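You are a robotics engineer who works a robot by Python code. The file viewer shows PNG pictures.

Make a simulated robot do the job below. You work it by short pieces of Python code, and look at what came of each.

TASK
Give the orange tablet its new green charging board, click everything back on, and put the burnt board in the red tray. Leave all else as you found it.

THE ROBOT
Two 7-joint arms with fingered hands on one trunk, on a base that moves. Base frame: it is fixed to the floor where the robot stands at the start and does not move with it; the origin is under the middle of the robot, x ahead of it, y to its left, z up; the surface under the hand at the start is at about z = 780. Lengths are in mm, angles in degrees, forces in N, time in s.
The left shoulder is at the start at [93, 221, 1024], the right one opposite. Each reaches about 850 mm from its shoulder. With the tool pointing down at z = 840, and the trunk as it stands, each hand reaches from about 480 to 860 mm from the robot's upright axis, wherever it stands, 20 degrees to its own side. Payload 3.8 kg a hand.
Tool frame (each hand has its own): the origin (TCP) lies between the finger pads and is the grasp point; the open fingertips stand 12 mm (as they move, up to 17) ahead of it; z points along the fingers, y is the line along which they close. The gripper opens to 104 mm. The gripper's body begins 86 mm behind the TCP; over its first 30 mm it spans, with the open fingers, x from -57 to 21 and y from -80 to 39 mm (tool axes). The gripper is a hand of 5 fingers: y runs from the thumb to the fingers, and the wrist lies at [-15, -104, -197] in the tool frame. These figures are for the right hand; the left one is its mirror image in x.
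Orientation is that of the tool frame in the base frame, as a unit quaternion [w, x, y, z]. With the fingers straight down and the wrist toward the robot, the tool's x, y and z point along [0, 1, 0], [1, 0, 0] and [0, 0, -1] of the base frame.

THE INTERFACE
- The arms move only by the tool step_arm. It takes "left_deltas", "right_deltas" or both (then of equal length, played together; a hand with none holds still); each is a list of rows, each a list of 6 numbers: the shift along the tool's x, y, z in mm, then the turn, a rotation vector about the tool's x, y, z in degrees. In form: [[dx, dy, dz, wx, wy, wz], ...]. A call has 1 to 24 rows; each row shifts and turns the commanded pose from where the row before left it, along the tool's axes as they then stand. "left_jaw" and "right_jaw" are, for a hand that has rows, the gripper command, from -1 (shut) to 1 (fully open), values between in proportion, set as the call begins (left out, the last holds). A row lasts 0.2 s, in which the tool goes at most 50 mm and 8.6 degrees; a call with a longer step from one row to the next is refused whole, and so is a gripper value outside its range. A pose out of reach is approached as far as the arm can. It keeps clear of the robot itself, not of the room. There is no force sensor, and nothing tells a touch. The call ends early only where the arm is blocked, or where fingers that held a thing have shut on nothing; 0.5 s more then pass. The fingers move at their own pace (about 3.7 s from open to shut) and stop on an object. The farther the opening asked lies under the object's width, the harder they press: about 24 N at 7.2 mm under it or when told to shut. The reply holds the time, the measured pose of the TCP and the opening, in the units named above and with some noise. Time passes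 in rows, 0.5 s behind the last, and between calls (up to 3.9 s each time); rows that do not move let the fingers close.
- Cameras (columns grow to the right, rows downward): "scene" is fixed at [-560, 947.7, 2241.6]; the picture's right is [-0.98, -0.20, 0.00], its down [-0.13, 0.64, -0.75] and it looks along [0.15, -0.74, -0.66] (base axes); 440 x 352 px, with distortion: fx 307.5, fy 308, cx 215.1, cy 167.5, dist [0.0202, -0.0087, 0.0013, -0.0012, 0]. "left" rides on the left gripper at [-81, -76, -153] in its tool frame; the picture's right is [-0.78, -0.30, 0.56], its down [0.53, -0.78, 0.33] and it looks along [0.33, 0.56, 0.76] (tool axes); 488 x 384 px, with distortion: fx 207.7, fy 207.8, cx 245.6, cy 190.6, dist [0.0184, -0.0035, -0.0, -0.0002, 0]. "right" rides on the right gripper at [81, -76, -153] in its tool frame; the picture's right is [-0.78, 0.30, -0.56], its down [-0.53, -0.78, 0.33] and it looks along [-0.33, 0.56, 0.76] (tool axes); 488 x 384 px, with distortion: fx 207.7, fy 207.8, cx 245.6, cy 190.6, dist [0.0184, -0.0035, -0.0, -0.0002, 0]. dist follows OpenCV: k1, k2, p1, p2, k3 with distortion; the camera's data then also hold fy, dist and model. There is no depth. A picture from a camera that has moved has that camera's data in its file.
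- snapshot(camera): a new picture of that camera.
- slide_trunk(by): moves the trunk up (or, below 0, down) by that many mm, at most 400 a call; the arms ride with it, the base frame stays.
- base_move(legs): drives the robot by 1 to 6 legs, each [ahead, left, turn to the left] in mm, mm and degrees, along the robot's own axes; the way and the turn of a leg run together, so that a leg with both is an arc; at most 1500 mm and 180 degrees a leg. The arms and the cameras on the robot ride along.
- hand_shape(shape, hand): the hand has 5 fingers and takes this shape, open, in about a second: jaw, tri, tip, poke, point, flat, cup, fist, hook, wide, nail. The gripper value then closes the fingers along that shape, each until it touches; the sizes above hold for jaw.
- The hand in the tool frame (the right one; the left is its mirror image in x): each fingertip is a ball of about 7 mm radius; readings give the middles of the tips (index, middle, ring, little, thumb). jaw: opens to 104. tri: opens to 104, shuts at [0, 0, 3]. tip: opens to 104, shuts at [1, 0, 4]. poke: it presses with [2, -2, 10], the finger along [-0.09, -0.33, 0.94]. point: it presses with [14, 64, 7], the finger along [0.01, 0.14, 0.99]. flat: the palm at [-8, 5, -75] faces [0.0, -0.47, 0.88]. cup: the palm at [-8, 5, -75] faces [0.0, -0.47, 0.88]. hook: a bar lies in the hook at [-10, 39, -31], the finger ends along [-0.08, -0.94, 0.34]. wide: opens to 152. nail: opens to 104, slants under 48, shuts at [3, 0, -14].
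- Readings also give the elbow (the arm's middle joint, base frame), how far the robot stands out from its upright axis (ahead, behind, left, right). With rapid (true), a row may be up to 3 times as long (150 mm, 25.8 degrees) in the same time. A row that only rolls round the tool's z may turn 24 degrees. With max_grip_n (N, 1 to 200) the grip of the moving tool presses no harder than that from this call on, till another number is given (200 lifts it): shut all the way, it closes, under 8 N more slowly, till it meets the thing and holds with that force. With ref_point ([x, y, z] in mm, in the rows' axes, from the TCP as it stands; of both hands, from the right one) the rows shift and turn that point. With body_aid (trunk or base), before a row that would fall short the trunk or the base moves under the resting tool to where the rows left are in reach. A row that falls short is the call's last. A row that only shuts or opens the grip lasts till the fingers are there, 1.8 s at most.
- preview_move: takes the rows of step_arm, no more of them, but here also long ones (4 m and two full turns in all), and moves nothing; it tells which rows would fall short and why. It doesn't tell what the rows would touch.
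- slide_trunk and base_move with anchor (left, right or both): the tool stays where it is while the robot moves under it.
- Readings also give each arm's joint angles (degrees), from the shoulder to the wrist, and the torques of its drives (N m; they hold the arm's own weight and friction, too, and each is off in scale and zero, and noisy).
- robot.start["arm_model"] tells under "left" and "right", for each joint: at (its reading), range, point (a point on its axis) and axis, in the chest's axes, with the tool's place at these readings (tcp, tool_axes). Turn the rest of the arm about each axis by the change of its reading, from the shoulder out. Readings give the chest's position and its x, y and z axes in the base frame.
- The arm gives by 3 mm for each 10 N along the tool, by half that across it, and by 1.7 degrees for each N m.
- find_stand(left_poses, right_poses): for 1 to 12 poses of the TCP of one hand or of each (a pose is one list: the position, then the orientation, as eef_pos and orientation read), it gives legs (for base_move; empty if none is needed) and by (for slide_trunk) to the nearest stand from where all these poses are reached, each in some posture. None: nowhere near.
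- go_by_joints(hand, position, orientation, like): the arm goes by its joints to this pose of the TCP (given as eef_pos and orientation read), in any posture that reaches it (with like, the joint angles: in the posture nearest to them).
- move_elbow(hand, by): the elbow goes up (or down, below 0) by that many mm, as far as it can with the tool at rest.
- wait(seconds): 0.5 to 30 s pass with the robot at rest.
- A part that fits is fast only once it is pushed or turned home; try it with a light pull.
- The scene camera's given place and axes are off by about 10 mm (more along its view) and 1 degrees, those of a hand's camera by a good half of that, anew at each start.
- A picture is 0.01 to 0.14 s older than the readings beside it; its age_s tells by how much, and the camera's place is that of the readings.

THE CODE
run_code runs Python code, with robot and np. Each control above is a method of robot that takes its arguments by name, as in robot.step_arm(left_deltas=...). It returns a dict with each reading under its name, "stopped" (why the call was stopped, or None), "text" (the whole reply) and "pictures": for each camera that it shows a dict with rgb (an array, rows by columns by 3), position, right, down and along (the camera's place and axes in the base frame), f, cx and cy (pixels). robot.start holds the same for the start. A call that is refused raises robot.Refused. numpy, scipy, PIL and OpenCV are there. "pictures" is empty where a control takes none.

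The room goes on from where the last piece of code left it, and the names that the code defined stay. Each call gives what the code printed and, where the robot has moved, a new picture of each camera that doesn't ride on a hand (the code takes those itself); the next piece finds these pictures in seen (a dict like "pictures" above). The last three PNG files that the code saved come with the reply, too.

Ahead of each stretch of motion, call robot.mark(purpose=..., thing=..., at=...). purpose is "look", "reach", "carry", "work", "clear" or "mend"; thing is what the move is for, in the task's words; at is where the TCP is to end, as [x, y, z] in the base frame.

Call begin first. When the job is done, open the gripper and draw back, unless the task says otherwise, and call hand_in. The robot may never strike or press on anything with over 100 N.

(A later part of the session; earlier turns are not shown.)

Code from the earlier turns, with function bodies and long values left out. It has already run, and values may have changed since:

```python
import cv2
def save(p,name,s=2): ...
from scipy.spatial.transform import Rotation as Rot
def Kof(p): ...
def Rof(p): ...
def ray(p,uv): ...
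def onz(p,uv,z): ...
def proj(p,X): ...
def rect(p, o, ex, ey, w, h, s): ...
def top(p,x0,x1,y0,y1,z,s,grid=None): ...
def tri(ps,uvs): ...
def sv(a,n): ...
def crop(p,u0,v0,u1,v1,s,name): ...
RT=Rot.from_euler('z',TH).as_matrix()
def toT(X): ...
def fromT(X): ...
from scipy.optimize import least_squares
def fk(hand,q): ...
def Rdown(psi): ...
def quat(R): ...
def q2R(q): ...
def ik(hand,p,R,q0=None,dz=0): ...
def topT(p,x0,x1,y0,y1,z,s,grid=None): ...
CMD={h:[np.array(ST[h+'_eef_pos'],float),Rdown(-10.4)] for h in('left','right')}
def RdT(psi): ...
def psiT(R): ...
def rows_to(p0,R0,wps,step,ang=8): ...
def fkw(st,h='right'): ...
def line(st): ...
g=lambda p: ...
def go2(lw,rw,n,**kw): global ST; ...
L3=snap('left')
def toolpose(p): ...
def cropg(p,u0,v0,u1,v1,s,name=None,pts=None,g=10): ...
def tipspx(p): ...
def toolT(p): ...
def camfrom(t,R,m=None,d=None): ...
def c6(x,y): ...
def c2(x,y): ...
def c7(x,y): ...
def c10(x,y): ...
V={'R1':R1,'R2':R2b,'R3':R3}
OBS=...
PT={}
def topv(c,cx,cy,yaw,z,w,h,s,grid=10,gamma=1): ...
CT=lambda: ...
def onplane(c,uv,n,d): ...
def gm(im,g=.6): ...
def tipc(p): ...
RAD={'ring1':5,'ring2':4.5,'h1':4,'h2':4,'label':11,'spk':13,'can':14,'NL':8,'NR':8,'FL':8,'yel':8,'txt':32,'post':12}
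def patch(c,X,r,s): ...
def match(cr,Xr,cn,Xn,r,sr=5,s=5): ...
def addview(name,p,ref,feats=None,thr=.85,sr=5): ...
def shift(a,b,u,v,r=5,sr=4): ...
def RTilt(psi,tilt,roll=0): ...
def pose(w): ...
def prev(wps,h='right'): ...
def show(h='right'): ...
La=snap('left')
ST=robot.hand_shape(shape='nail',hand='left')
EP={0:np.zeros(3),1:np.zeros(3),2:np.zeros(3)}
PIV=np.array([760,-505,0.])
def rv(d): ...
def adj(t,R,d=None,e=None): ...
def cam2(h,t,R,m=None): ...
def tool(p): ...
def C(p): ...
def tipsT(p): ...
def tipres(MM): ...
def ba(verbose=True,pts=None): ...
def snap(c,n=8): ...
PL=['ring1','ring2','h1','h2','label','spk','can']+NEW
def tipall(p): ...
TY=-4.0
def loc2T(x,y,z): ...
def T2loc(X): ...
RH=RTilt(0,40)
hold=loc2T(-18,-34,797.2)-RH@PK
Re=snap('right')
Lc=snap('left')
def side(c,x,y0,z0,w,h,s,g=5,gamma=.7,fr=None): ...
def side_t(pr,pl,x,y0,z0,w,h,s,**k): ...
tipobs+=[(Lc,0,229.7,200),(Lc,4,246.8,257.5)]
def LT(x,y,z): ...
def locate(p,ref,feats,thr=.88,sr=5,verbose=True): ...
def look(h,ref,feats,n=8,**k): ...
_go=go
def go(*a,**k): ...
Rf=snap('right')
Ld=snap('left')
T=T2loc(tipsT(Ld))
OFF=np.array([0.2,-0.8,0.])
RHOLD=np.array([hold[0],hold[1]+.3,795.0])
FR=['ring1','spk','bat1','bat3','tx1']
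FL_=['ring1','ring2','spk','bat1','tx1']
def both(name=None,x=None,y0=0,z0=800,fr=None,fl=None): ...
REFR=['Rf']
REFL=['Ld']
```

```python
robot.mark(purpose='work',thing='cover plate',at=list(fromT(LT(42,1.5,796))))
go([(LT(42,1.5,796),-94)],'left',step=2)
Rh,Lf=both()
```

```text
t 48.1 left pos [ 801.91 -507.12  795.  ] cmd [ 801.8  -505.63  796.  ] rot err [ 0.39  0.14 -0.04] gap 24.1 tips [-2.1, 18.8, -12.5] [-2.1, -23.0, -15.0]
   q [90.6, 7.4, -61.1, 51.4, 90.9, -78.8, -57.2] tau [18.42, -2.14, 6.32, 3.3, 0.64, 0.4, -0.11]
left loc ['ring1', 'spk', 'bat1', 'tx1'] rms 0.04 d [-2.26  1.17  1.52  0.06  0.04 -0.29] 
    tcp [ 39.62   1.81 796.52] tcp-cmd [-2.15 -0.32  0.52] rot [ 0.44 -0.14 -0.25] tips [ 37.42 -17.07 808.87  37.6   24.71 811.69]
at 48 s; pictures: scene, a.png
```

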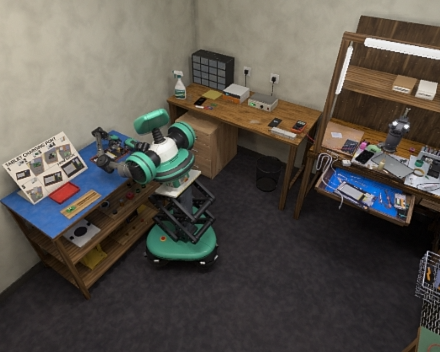

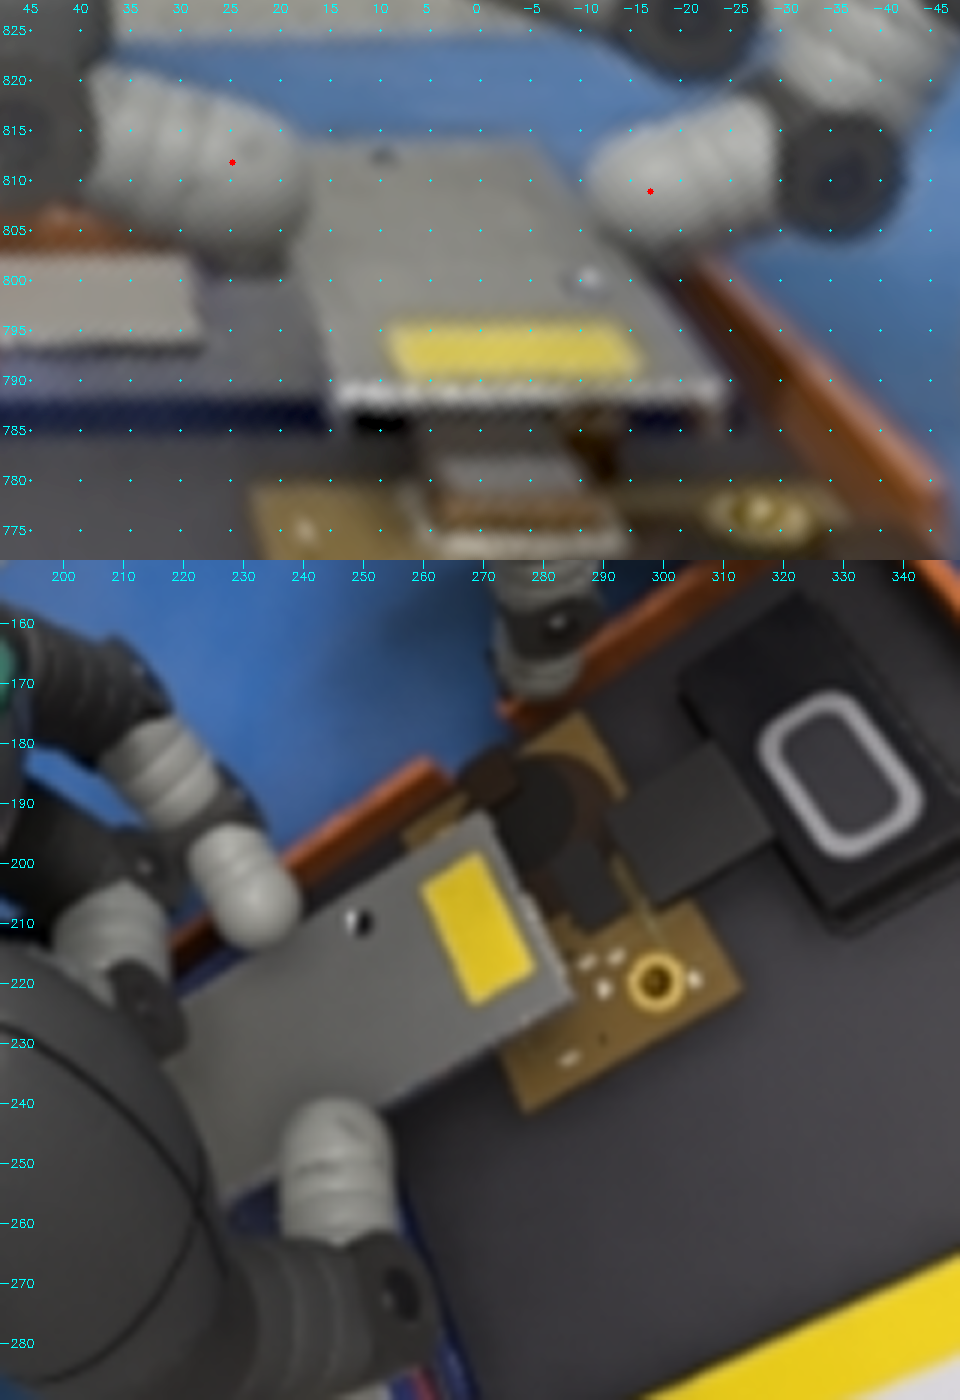

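```python
PO=np.array([562.,-25,0]);PY=-2.6
def pad2T(x,y,z): return PO+rv([0,0,PY])@np.array([x,y,z],float)
def T2pad(X): return (np.array(X)-PO)@rv([0,0,PY])
w=[(LT(36,15,825),-94,17),([640,-150,845],-93,40),(pad2T(2,20,803),-92.6,30)]
prev(w+[([640,-150,845],-93),(LT(36,15,825),-94)],'left')
robot.mark(purpose='carry',thing='cover plate',at=list(fromT(pad2T(2,20,784))))
go(w,'left');print(toT(ST['left_elbow']))
Lg=snap('left');Ri=snap('right')
PADF=['n1','n2','re1','re2','p1','p2','p3','p4']
cropg(Lg,150,100,400,384,4,'a.png',proj(C(Lg),[PT[n] for n in PADF]))
cropg(Ri,165,165,255,265,10,'b.png')
```

```text
every row is in reach
t 52.3 left pos [563.6   -6.52 803.2 ] cmd [564.91  -5.11 803.  ] rot err [0.05 0.22 0.08] gap 24.4 tips [-2.3, 20.3, -12.8] [-0.7, -21.7, -14.3]
   q [57.0, 99.0, -49.8, 94.4, 133.0, -85.1, -100.4] tau [6.58, 10.51, 8.31, -0.24, 0.73, -0.13, -0.05]
[ 262.74   51.9  1051.6 ]
at 52 s; pictures: scene, a.png, b.png
```

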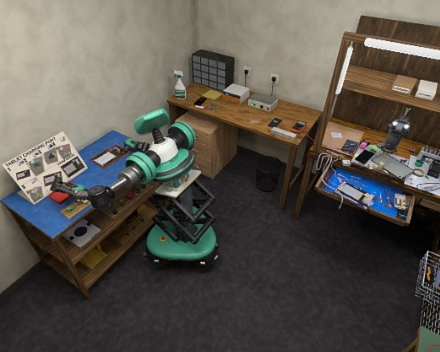

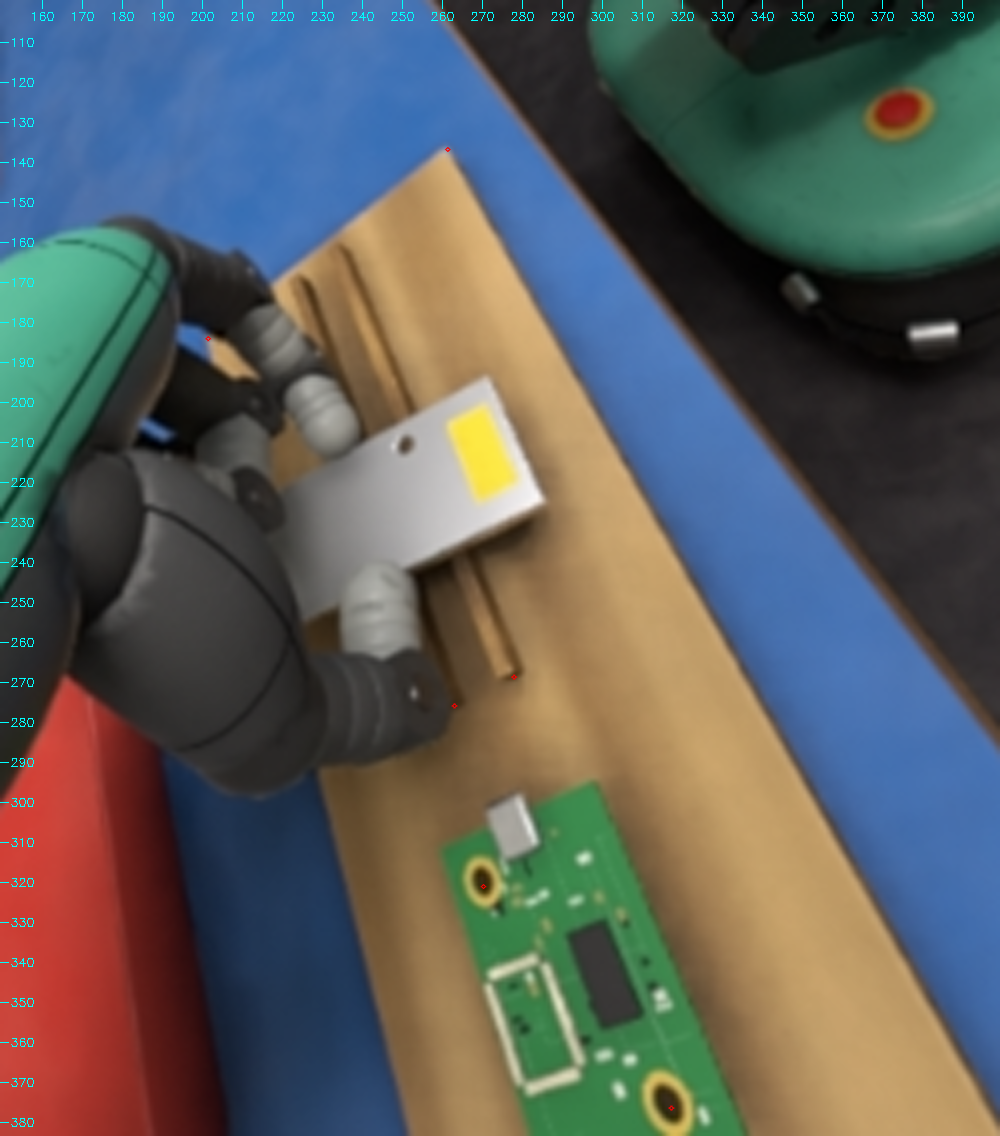

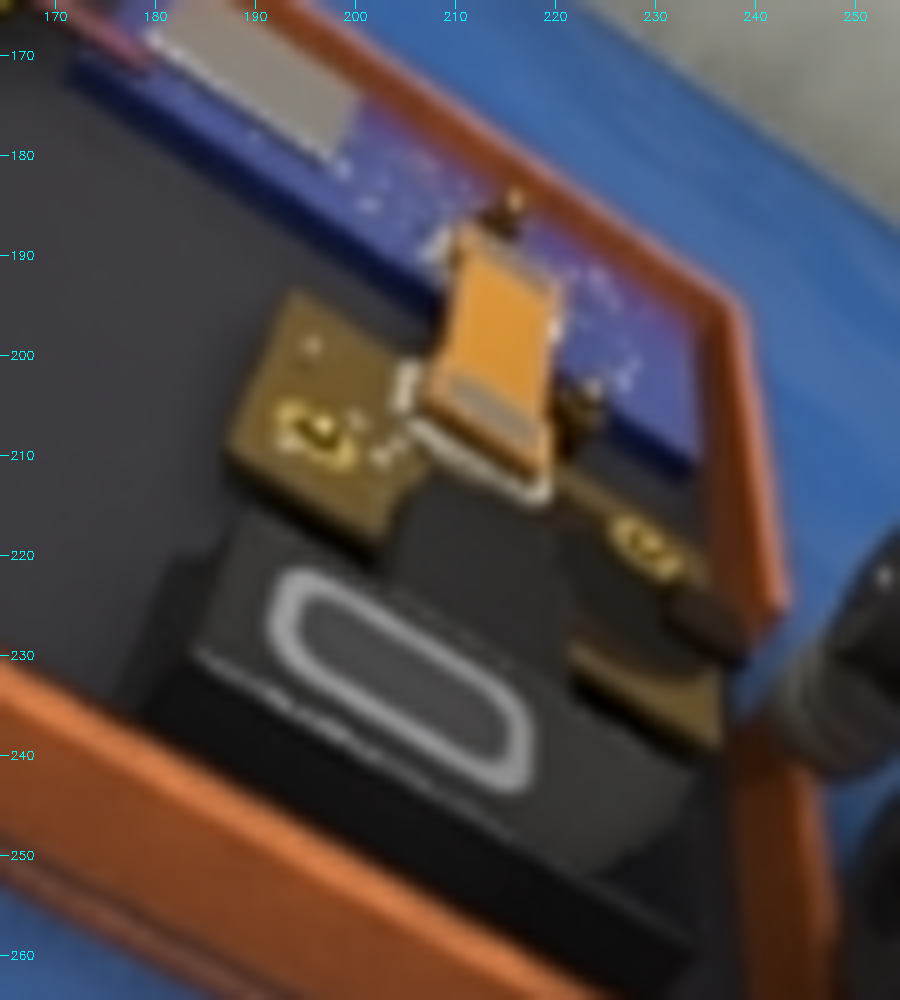

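```python
addview('Lg',Lg,['La'],['n1','n2','p3'],.7)
OBS['re2']['Lg']=(277.6,269.0)
addview('L3',L3,['La'],['n1','n2'],.7)
for n in['n1','n2']: OBS[n].pop('L1')
ba(False,PADF);print(Lg['d'],T2pad(tipsT(Lg)))
sv(np.vstack([topv(C(p_),*pad2T(0,35,0)[:2],PY,789,230,60,5) for p_ in (Lg,La,L3)]),'a.png')
sv(np.hstack([cropg(Lg,255,250,290,285,14),cropg(La,293,158,328,193,14)]),'b.png')
def inhand(p,uv,z): return onz(cam2('left',np.zeros(3),np.eye(3)),uv,z)
print(shift(Lf,Lg,269,211,13,4),shift(Lf,Lg,250,209,4,4))
```

```text
Lg n1 0.77 [-1.2 -1.7]; n2 0.88 [ 0.3 -1.2]; p3 1.00 [-0.  -0.5]
L3 n1 0.97 [-0.2  0.2]; n2 0.84 [ 0.4 -0.3]
mount R [ 6.69  2.84  0.53 -0.26  0.37 -0.17] [0.5  0.38 0.55 0.1  0.1  0.11] 
      L [-1.91 -3.66 -7.52  0.54 -0.47  0.49] [0.74 0.59 0.65 0.13 0.17 0.1 ] 
 EP {0: array([ 1.42, -1.16,  0.03]), 1: array([0.17, 0.47, 0.02]), 2: array([0., 0., 0.])}
n2 [575.33  67.33 796.05] [0.87 0.68 1.02] 3
n1 [558.31 105.06 795.76] [0.87 0.69 0.98] 3
re1 [570.85  34.22 788.88] [1.   1.29 1.61] 2
re2 [554.95  36.01 789.9 ] [0.88 0.83 1.35] 3
p1 [617.51 132.79 783.63] [1.25 1.   1.67] 2
p2 [516.94 137.49 784.81] [0.95 0.88 1.21] 3
p3 [ 506.58 -101.83  786.72] [0.71 0.97 1.05] 4
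p4 [ 606.71 -106.71  785.83] [0.82 0.97 1.19] 3
[-0.06  0.25  0.04  0.01 -0.    0.02] [[ -1.69  -1.52 816.01]
 [ -0.05  40.47 817.56]]
(0.625, 2.0, 0.77) (0.375, 0.75, 0.86)
at 52 s; pictures: a.png, b.png
```

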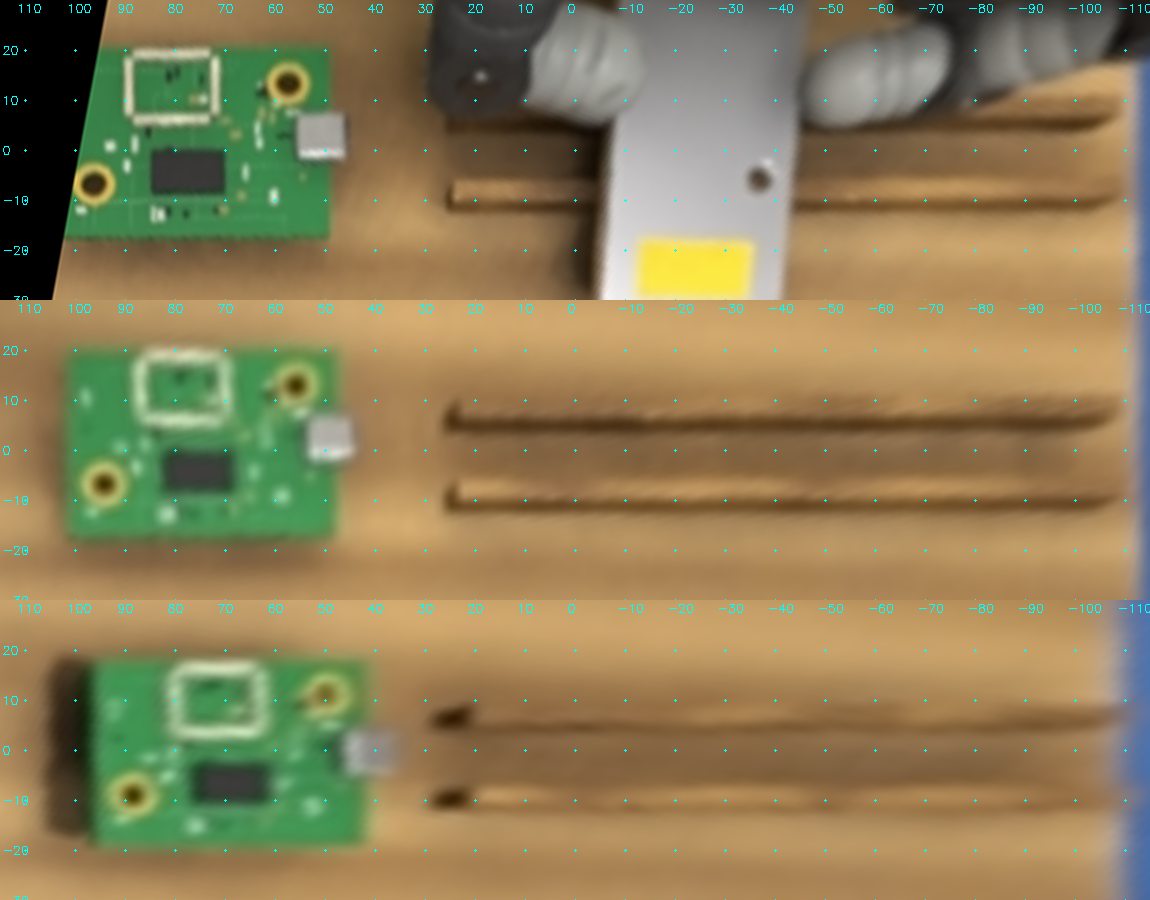

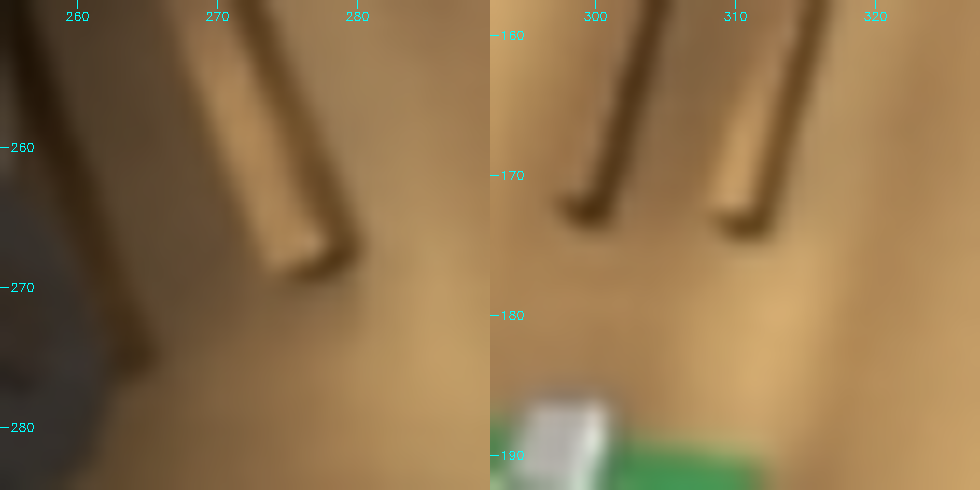

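```python
go([(pad2T(2,20,790),-92.6,7),(pad2T(2,20,785.5),-92.6,2.3)],'left')
Lh=look('left',['Lg'],['n2','p3','re2'],verbose=False);print(T2pad(tool(Lh)[0]),T2pad(tipsT(Lh)))
print(shift(Lg,Lh,270,213,13,4),shift(Lg,Lh,250,210,4,4))
cropg(Lh,190,150,350,300,6,'a.png')
```

```text
t 53.4 left pos [563.93  -6.27 789.9 ] cmd [564.91  -5.11 785.5 ] rot err [0.19 0.31 0.08] gap 25.6 tips [-2.3, 20.3, -12.8] [-1.2, -22.8, -15.1]
   q [56.2, 98.5, -51.0, 94.1, 132.8, -83.5, -101.6] tau [3.27, 9.18, 5.35, -0.5, -0.13, -0.1, -0.16]
[  0.76  18.39 790.05] [[ -1.61  -1.94 802.81]
 [ -0.5   41.16 805.19]]
(-2.625, -1.625, 0.82) (-1.625, -1.0, 0.9)
at 53 s; pictures: scene, a.png
```

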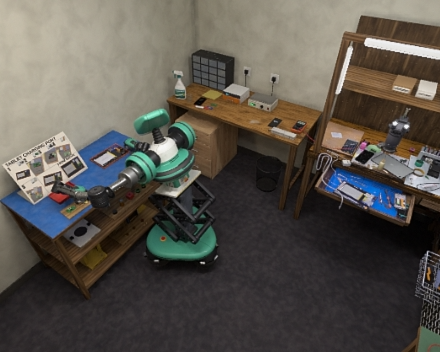

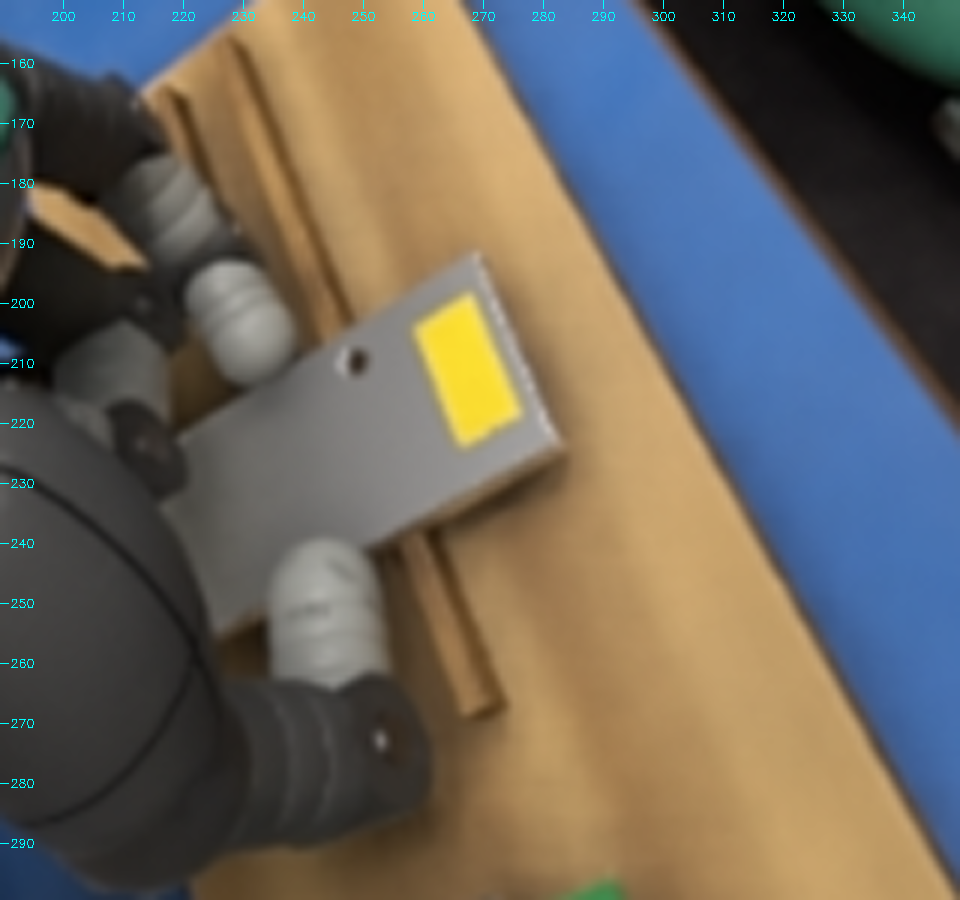

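```python
robot.mark(purpose='clear',thing='cover plate',at=list(fromT(pad2T(2,20,815))))
go([(pad2T(2,20,790),-92.6)],'left',quiet=True)
go([(pad2T(2,20,790),-92.6)],'left',gap=36)
Li=look('left',['Lg'],['n2','p3','re2'],verbose=False)
print(shift(Lh,Li,268,211,13,4))
robot.mark(purpose='reach',thing='flex cable',at=list(fromT(LT(36,2,783))))
go([(pad2T(2,18,812),-92.6,12),([620,-120,840],-93,40),(LT(36,12,825),-94,40)],'left')
Rj=snap('right');Lj=snap('left')
EP[3]=np.zeros(3);ENOW=3
for p_ in (Rh,Lf,Ri,Rj,Lj): p_['ep']=3;p_.pop('d',None)
STAT=['ring1','ring2','spk','bat1','bat3','tx1','can']
addview('Lj',Lj,['Ld','Lc','R3'],['ring1','ring2','spk','bat1','tx1'],.8);addview('Lf',Lf,['Ld'],['ring1','spk','bat1','tx1'],.8)
addview('Rj',Rj,['Rf','Re'],STAT,.8)
ba(False,STAT)
cropg(Lj,190,150,350,290,7,'a.png')
cropg(Li,190,150,350,300,5,'b.png')
```

```text
t 55.0 left pos [563.4   -6.06 790.1 ] cmd [564.91  -5.11 790.  ] rot err [0.14 0.09 0.08] gap 36.5 tips [-1.6, 24.9, -14.0] [-1.5, -25.8, -15.6]
   q [56.2, 98.6, -50.9, 94.3, 132.8, -83.6, -101.5] tau [6.17, 10.01, 8.13, -0.52, 0.68, -0.06, -0.08]
(0.125, 0.125, 1.0)
t 59.1 left pos [ 796.35 -497.09  827.6 ] cmd [ 796.55 -494.74  825.  ] rot err [ 0.14  0.09 -0.04] gap 36.4 tips [-1.6, 24.9, -14.0] [-1.6, -26.2, -15.3]
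   q [92.2, 9.7, -59.3, 55.7, 91.3, -81.6, -54.2] tau [17.61, -1.09, 6.53, 3.8, 0.52, 0.57, -0.04]
Lj ring1 0.97 [-1.   0.6]; ring2 0.89 [-0.8  0.6]; spk 0.99 [-1.6  0.1]; bat1 1.00 [-1.5 -0.2]; tx1 0.97 [-1.3 -0.7]
Lf ring1 0.98 [-2.1  0.7]; spk 0.99 [-3.1  0.5]; bat1 1.00 [-3.6 -0.6]; tx1 0.99 [-3.3 -2.7]
Rj ring1 0.93 [ 0.4 -1.5]; spk 0.97 [ 0.2 -1.8]; bat1 1.00 [ 0.7 -1.7]; bat3 1.00 [-0.5 -1.7]; tx1 0.98 [ 0.1 -1.6]; can 0.98 [-0.2 -1.3]
mount R [ 6.75  2.84  0.58 -0.26  0.34 -0.17] [0.48 0.37 0.55 0.1  0.09 0.11] 
      L [-2.42 -3.77 -8.14  0.6  -0.42  0.46] [0.73 0.58 0.61 0.13 0.17 0.1 ] 
 EP {0: array([ 1.27, -0.87,  0.02]), 1: array([0.11, 0.71, 0.01]), 2: array([0., 0., 0.]), 3: array([-1.49,  0.44, -0.27])}
ring1 [ 753.59 -487.    787.2 ] [0.52 0.42 0.5 ] 15
ring2 [ 770.25 -525.62  787.03] [0.57 0.44 0.58] 10
spk [ 716.98 -496.11  790.73] [0.51 0.44 0.49] 18
can [ 832.06 -470.6   788.45] [0.7  0.44 0.59] 8
bat1 [ 733.97 -432.78  788.48] [0.5  0.42 0.52] 16
bat3 [ 836.53 -322.21  788.36] [0.71 0.59 0.69] 11
tx1 [ 780.33 -399.03  788.21] [0.54 0.43 0.57] 16
at 59 s; pictures: scene, a.png, b.png
```

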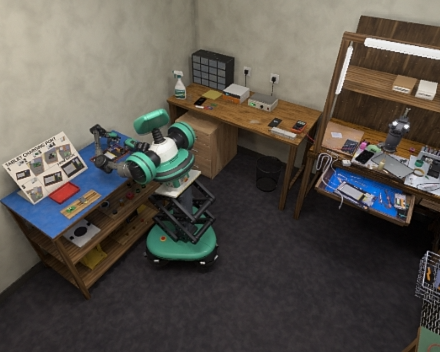

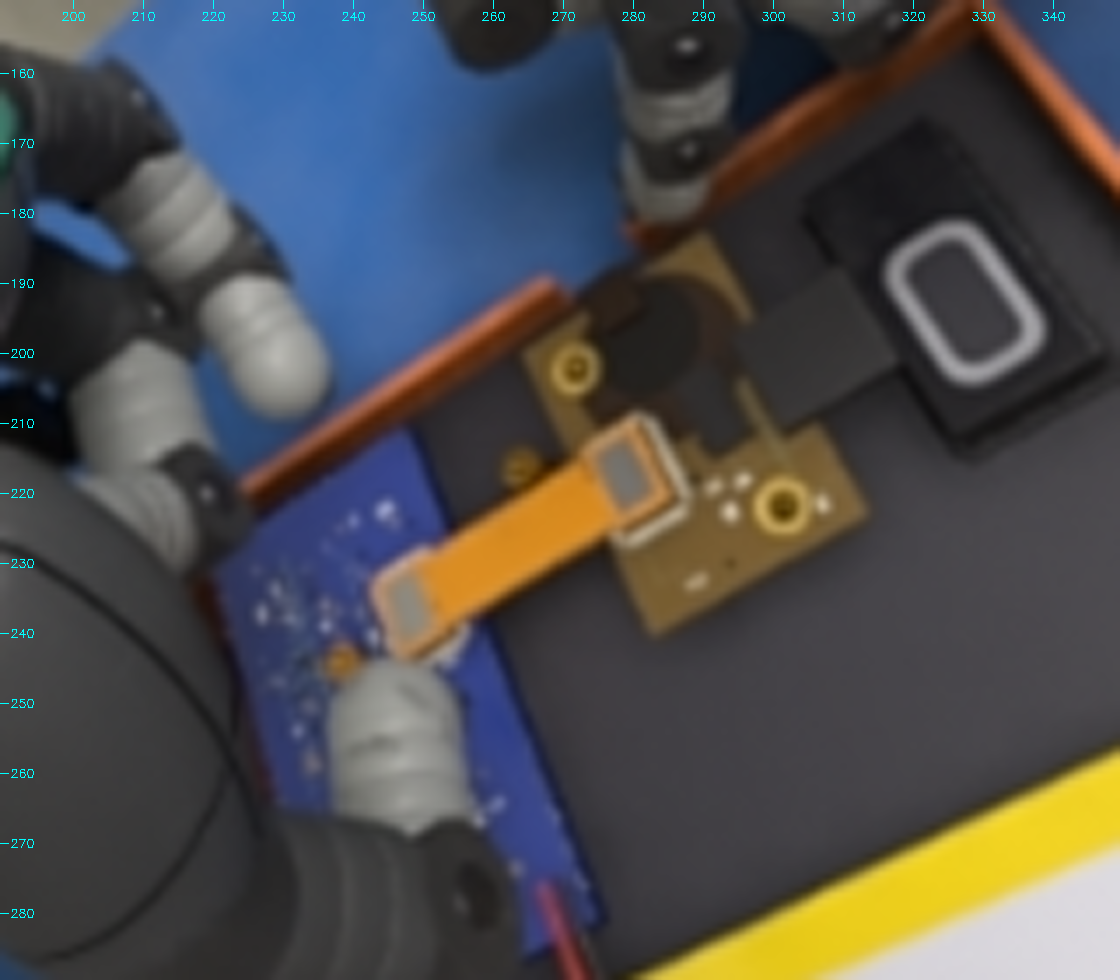

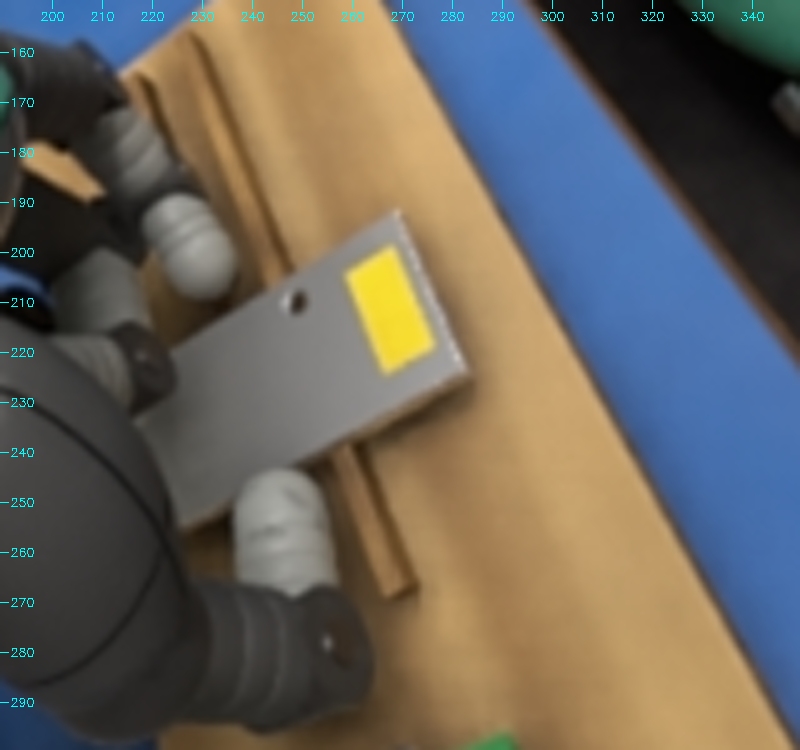

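```python
OBS['f1']={'Lj':(278.4,216.1),'Rj':(213.85,205.35)};OBS['f2']={'Lj':(247.7,236.1),'Rj':(215.85,190.75)};RAD.update(f1=6.5,f2=6.5)
ba(False,['f1','f2']);print(T2loc([PT[n] for n in('f1','f2','h1','h2','ring1','ring2','label','spk')]))
def toploc(p,x,y,z,w,h,s,**k): return topv(C(p),*loc2T(x,y,0)[:2],TY,z,w,h,s,**k)
zf=(PT['f1'][2]+PT['f2'][2])/2
sv(np.hstack([toploc(p_,35,0,zf,70,90,9,grid=5) for p_ in(Lj,Rj)]),'a.png')
sv(side(C(Rj),5,0,790,70,40,14),'b.png')
```

```text
mount R [ 6.82  2.79  0.55 -0.27  0.33 -0.15] [0.48 0.37 0.55 0.1  0.09 0.11] 
      L [-2.27 -3.76 -8.04  0.59 -0.44  0.45] [0.73 0.58 0.6  0.13 0.17 0.1 ] 
 EP {0: array([ 1.29, -0.86,  0.03]), 1: array([0.14, 0.7 , 0.02]), 2: array([0., 0., 0.]), 3: array([-1.61,  0.48, -0.27])}
f1 [ 770.35 -503.66  791.53] [0.75 0.55 0.69] 2
f2 [ 812.6  -505.99  791.3 ] [0.79 0.55 0.7 ] 2
[[ 10.23   2.06 791.53]
 [ 52.54   2.68 791.3 ]
 [ 25.49  -7.88 791.96]
 [ 67.5    4.69 792.09]
 [ -7.61  17.51 787.19]
 [ 11.75 -19.83 786.93]
 [  9.43   2.1  792.2 ]
 [-43.49   5.85 790.71]]
at 59 s; pictures: a.png, b.png
```

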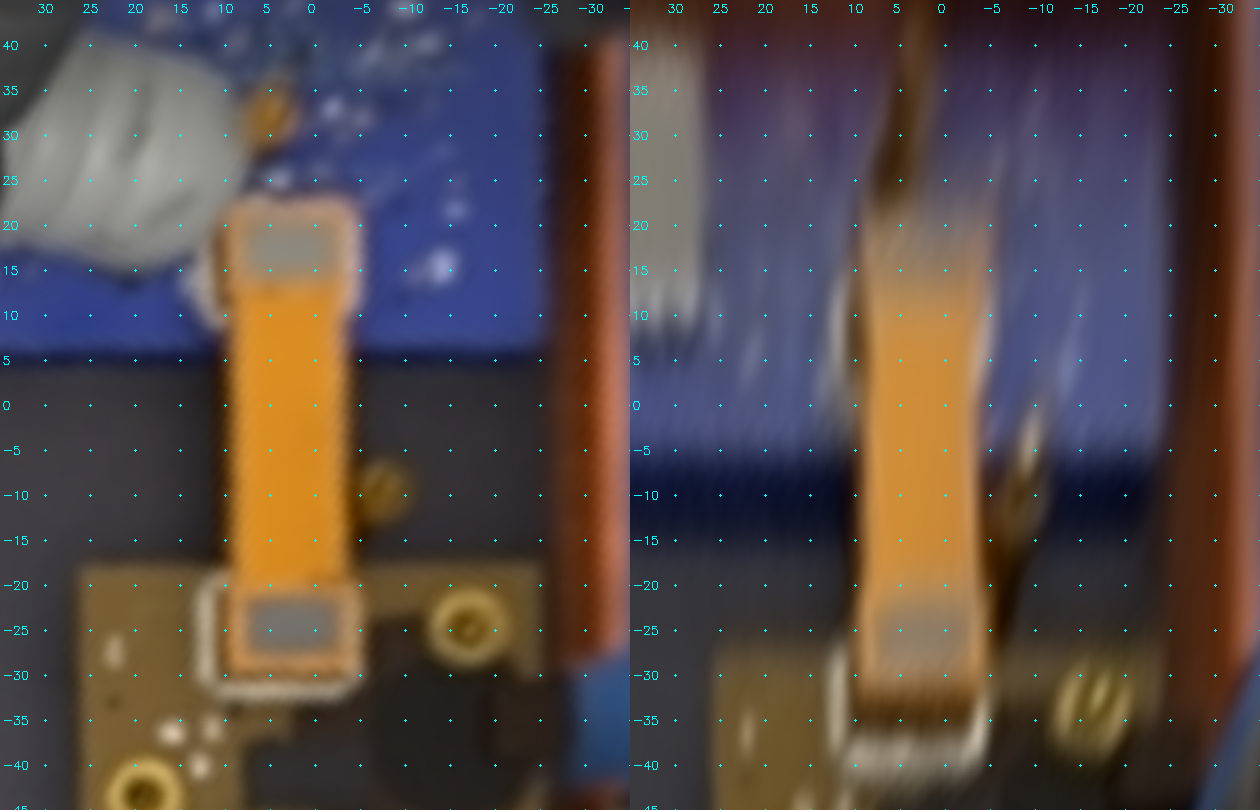

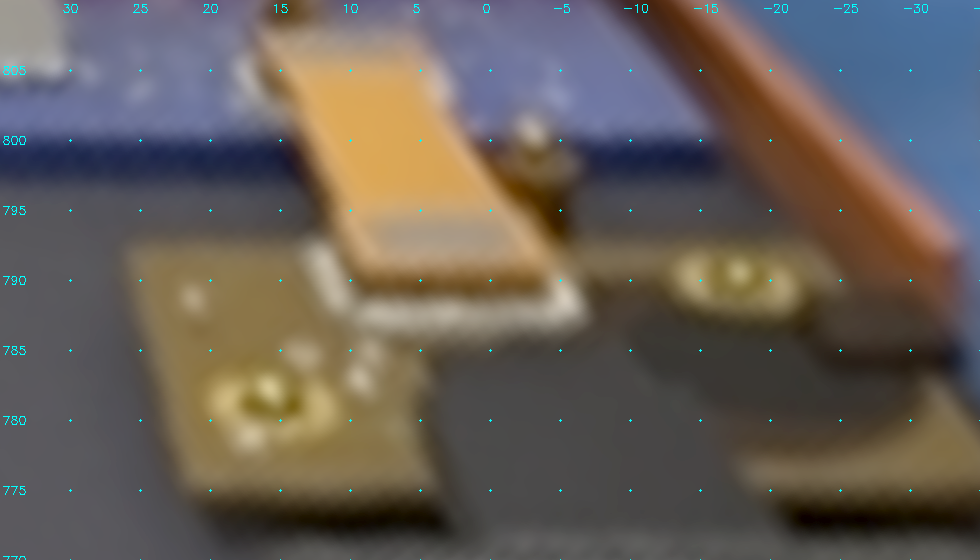

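```python
def unep(X):
    e=EP[ENOW];return rv([0,0,-e[2]])@(np.array(X)-PIV-[e[0],e[1],0])+PIV
OFF=np.array([-0.3,-1.5,0.4])
def LT(x,y,z): return unep(loc2T(x,y,z))-OFF
def LP(x,y,z,psi=-90,*s): return (LT(x,y,z),TY+psi-EP[ENOW][2])+tuple(s)
go([LP(38.5,1.2,805,-90,12),LP(38.5,1.2,792,-90,7)],'left',gap=19)
REFR=['Rj'];REFL=['Lf','Lj'];FR=['ring1','spk','bat1','bat3','tx1']
Rk,Lk=both()
```

```text
t 60.3 left pos [ 798.77 -505.29  792.1 ] cmd [ 800.41 -505.28  791.6 ] rot err [0.03 0.11 0.23] gap 19.4 tips [-3.4, 16.0, -13.8] [-2.4, -18.4, -15.4]
   q [89.4, 7.7, -60.0, 52.5, 89.8, -78.8, -57.1] tau [18.53, -1.15, 6.16, 3.95, 0.6, 0.44, -0.05]
left loc ['ring1', 'ring2', 'spk', 'bat1', 'tx1'] rms 0.03 d [ 1.19 -0.77 -1.25 -0.01 -0.02  0.06] 
    tcp [ 38.31   1.91 790.85] tcp-cmd [-2.06 -0.49 -0.75] rot [ 0.01 -0.14 -0.45] tips [ 34.82 -14.08 804.64  35.93  20.31 806.25]
at 60 s; pictures: scene, a.png
```

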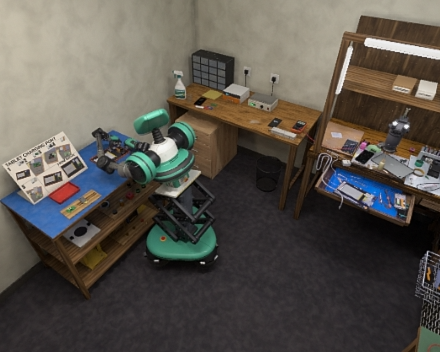

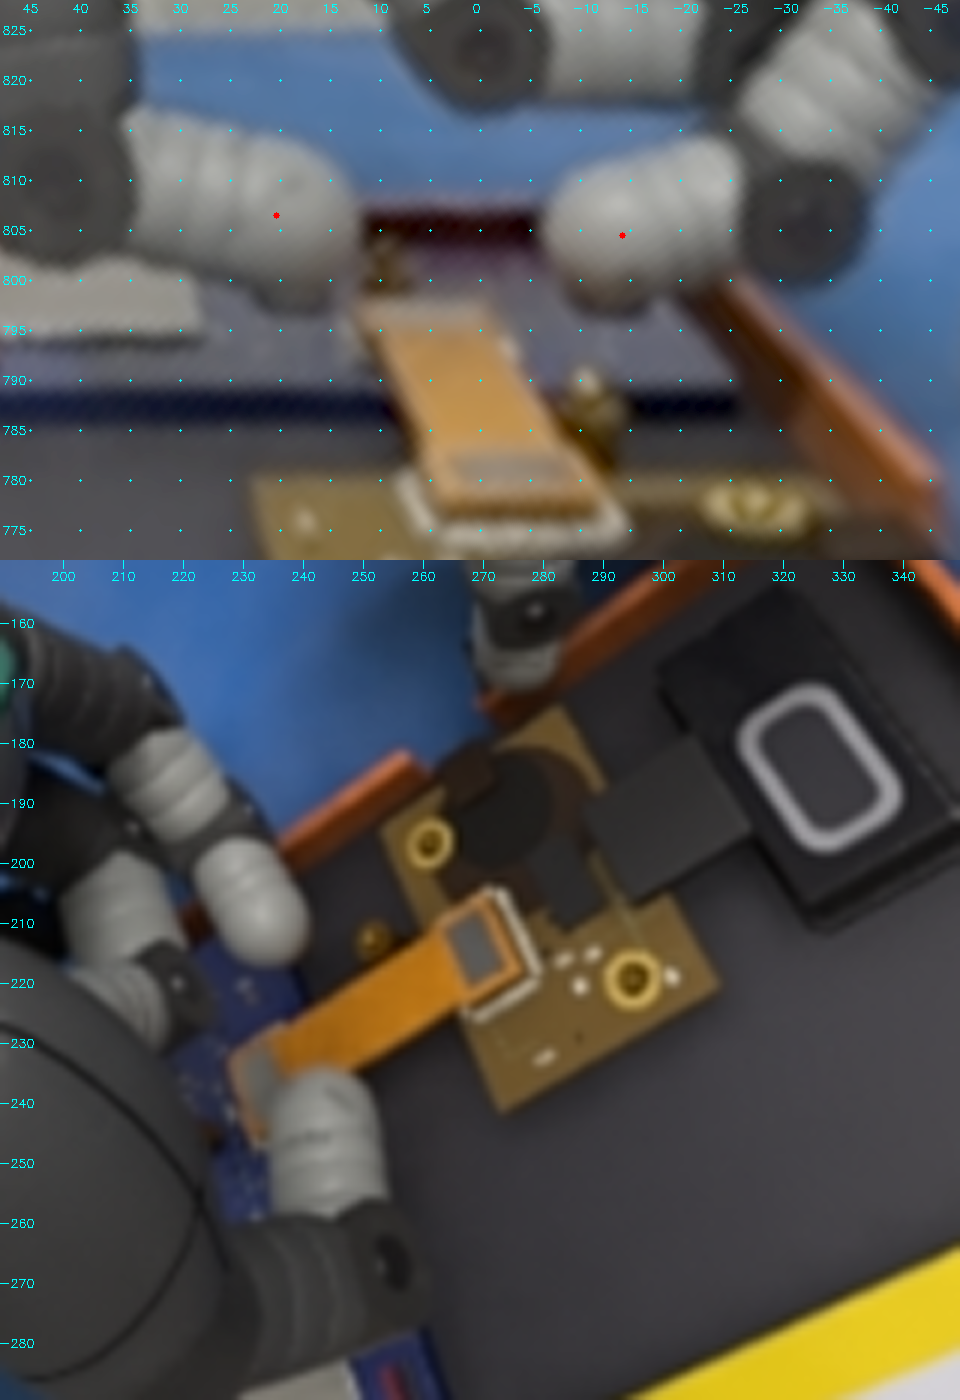

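```python
go([LP(39.2,0.8,783.5)],'left',step=3,quiet=True)
robot.mark(purpose='work',thing='flex cable',at=list(fromT(LT(39.2,.8,796))))
go([LP(39.2,0.8,783.5)],'left',jaw=-1,force=14)
Rl,Ll=both()
```

```text
t 62.7 left pos [ 799.63 -506.34  782.2 ] cmd [ 801.08 -505.72  783.1 ] rot err [0.03 0.11 0.23] gap 6.6 tips [-3.0, 10.0, -12.9] [-2.1, -11.6, -14.7]
   q [88.7, 7.5, -60.1, 52.0, 89.4, -78.1, -57.7] tau [18.02, -0.45, 6.11, 3.74, 0.36, 0.26, -0.09]
left loc ['ring1', 'ring2', 'spk', 'bat1'] rms 0.02 d [ 0.48 -0.24 -0.22  0.01 -0.02  0.07] 
    tcp [ 38.49   1.4  781.98] tcp-cmd [-2.58 -0.56 -1.12] rot [ 0.03 -0.13 -0.44] tips [ 35.43  -8.6  794.86  36.39  13.   796.68]
at 63 s; pictures: scene, a.png
```

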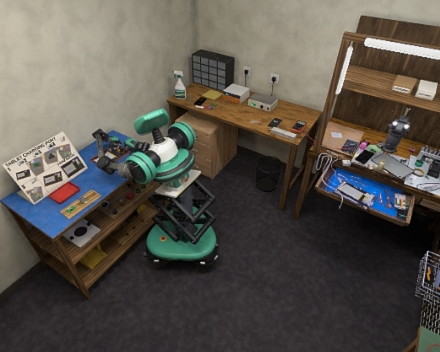

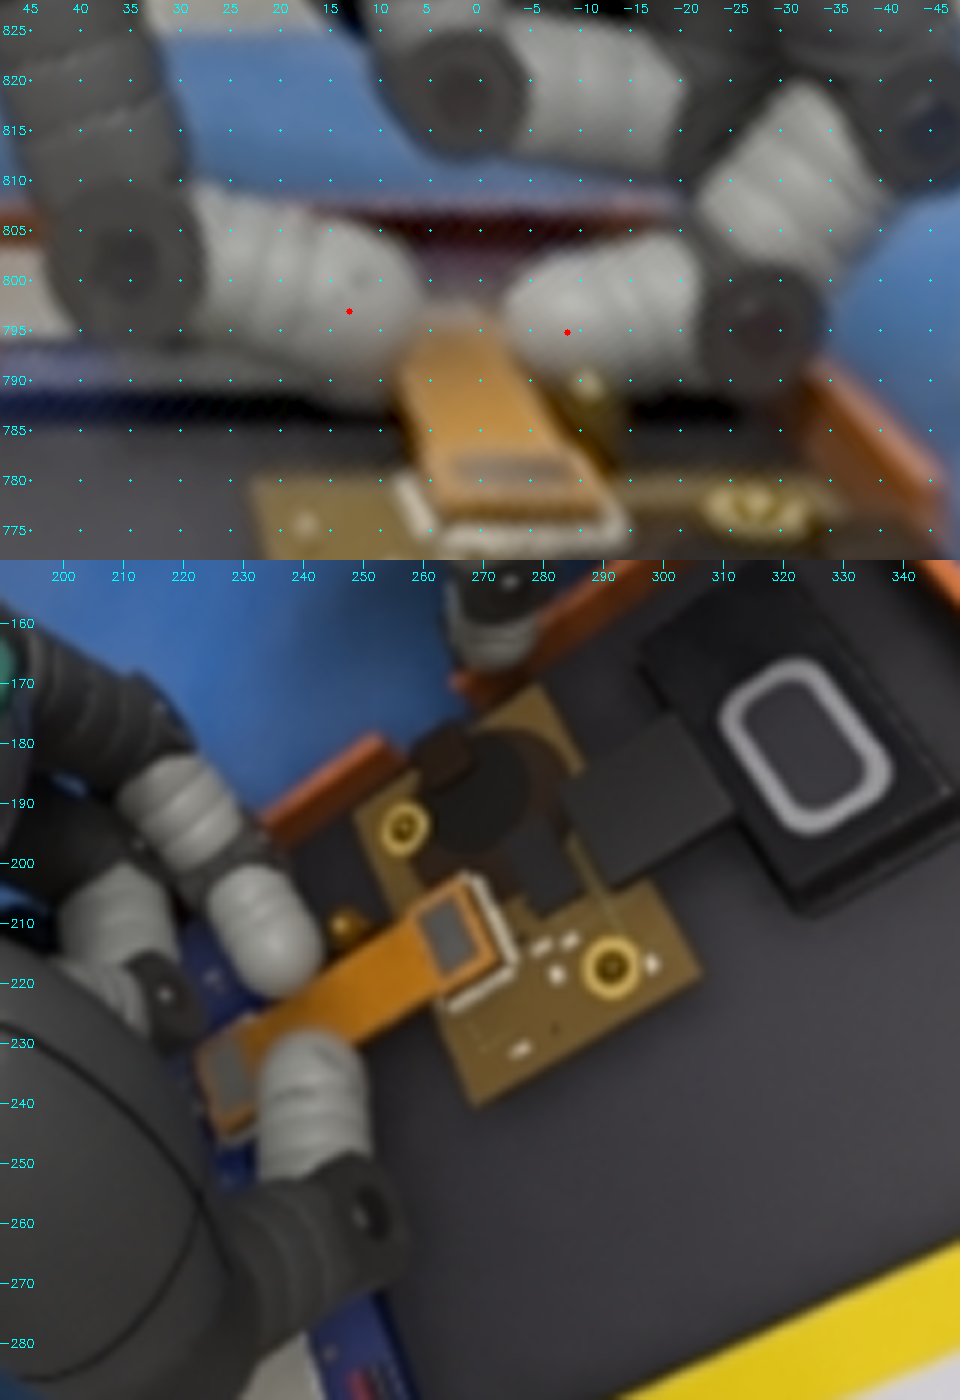

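```python
go([LP(39.2,0.8,797)],'left',step=2)
Rm,Lm=both()
```

```text
t 64.4 left pos [ 802.3  -506.75  794.2 ] cmd [ 801.08 -505.72  796.6 ] rot err [0.03 0.11 0.23] gap 6.5 tips [-3.0, 10.0, -12.9] [-2.3, -13.6, -14.5]
   q [90.5, 7.5, -61.6, 51.5, 91.4, -78.2, -57.4] tau [18.06, -2.21, 6.29, 3.32, 0.57, 0.37, -0.03]
left loc ['ring1', 'ring2', 'spk', 'bat1', 'tx1'] rms 0.15 d [-1.   -0.55 -0.47 -0.04 -0.02 -0.04] 
    tcp [ 39.72   0.75 793.73] tcp-cmd [-1.4  -1.29 -2.87] rot [-0.02 -0.14 -0.54] tips [ 36.64  -9.23 806.62  37.45  14.37 808.22]
at 64 s; pictures: scene, a.png
```

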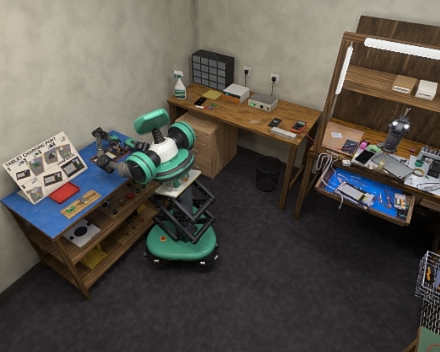

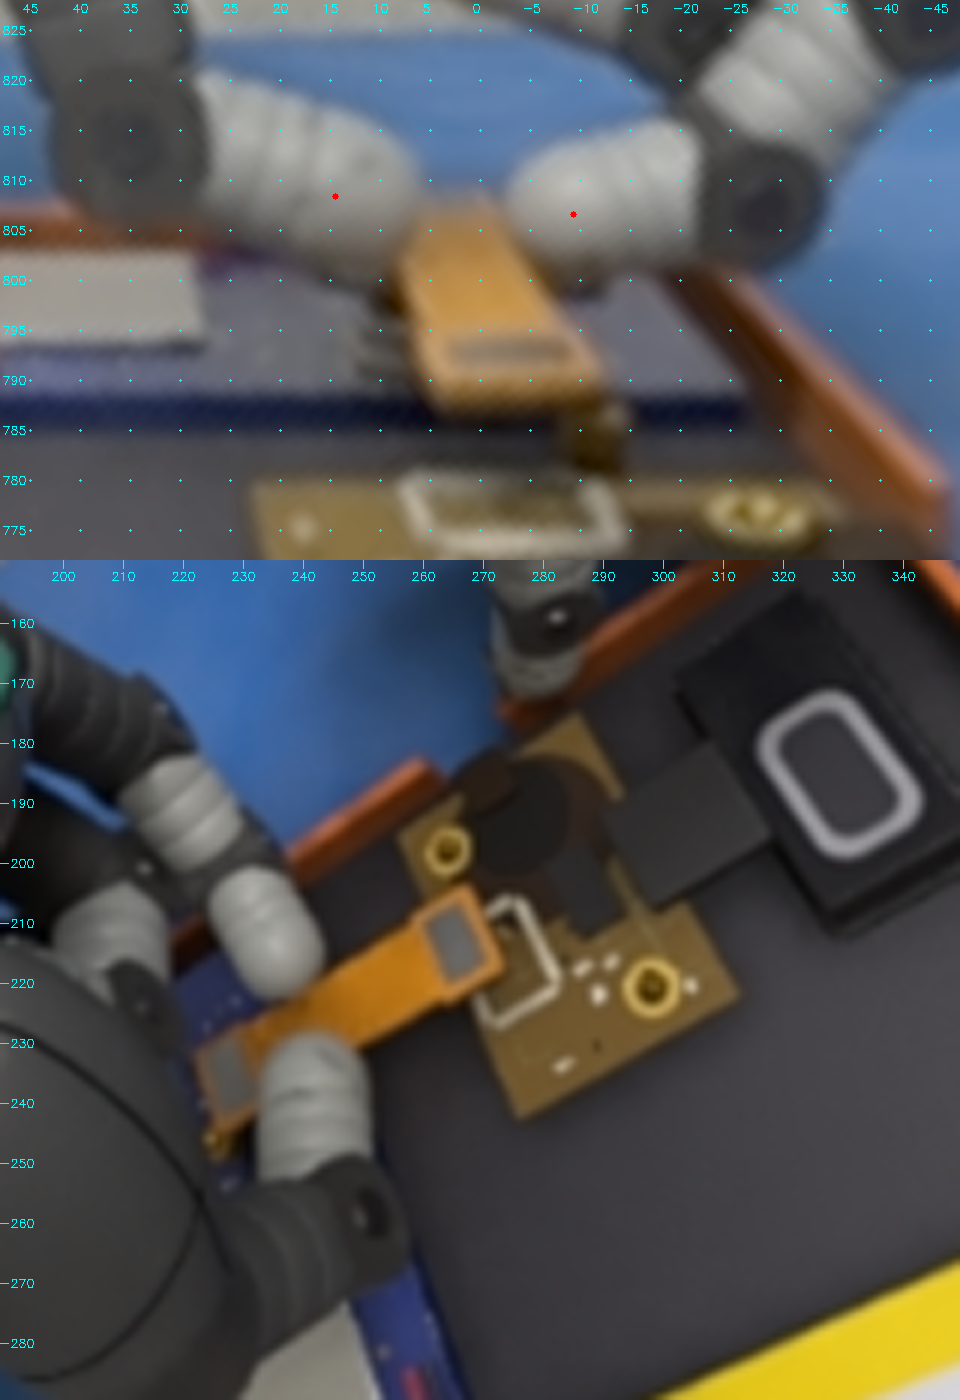

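```python
robot.mark(purpose='carry',thing='flex cable',at=list(fromT(pad2T(3,-54,785))))
go([LP(34,12,825,-90,16),([630,-170,838],-93,40),(pad2T(3,-54,800),-92.6,28)],'left')
def padlook(ref,feats):
    p=snap('left');p['ep']=2;locate(p,ref,feats,verbose=False,thr=.8);t,R=tool(p)
    print('pad tcp',T2pad(t),'tcp-cmd',t-toT(CMD['left'][0]),'d',p.get('d'),'tips',T2pad(tipsT(p)).ravel());return p
Ln=padlook(['Lg'],['p3','re2','n2'])
print(shift(Lm,Ln,265,213,7,4),shift(Lm,Ln,227,235,5,4))
cropg(Ln,190,150,350,300,6,'a.png')
cropg(snap('right'),165,165,255,265,9,'b.png')
```

```text
t 68.3 left pos [560.24 -78.91 797.6 ] cmd [562.55 -79.08 800.  ] rot err [-0.14 -0.09  0.19] gap 6.0 tips [-4.4, 10.7, -13.6] [-2.3, -13.6, -14.5]
   q [53.6, 100.1, -47.2, 107.5, 132.8, -76.1, -91.4] tau [6.13, 8.56, 8.18, -0.17, 0.6, -0.03, 0.0]
pad tcp [  1.52 -54.93 797.84] tcp-cmd [-1.52 -0.86 -2.16] d [ 0.78 -1.03  0.24 -0.02  0.02  0.05] tips [ -2.88 -65.58 811.48  -0.72 -41.29 812.31]
(0.0, 0.375, 0.75) (0.5, 0.0, 0.85)
at 68 s; pictures: scene, a.png, b.png
```

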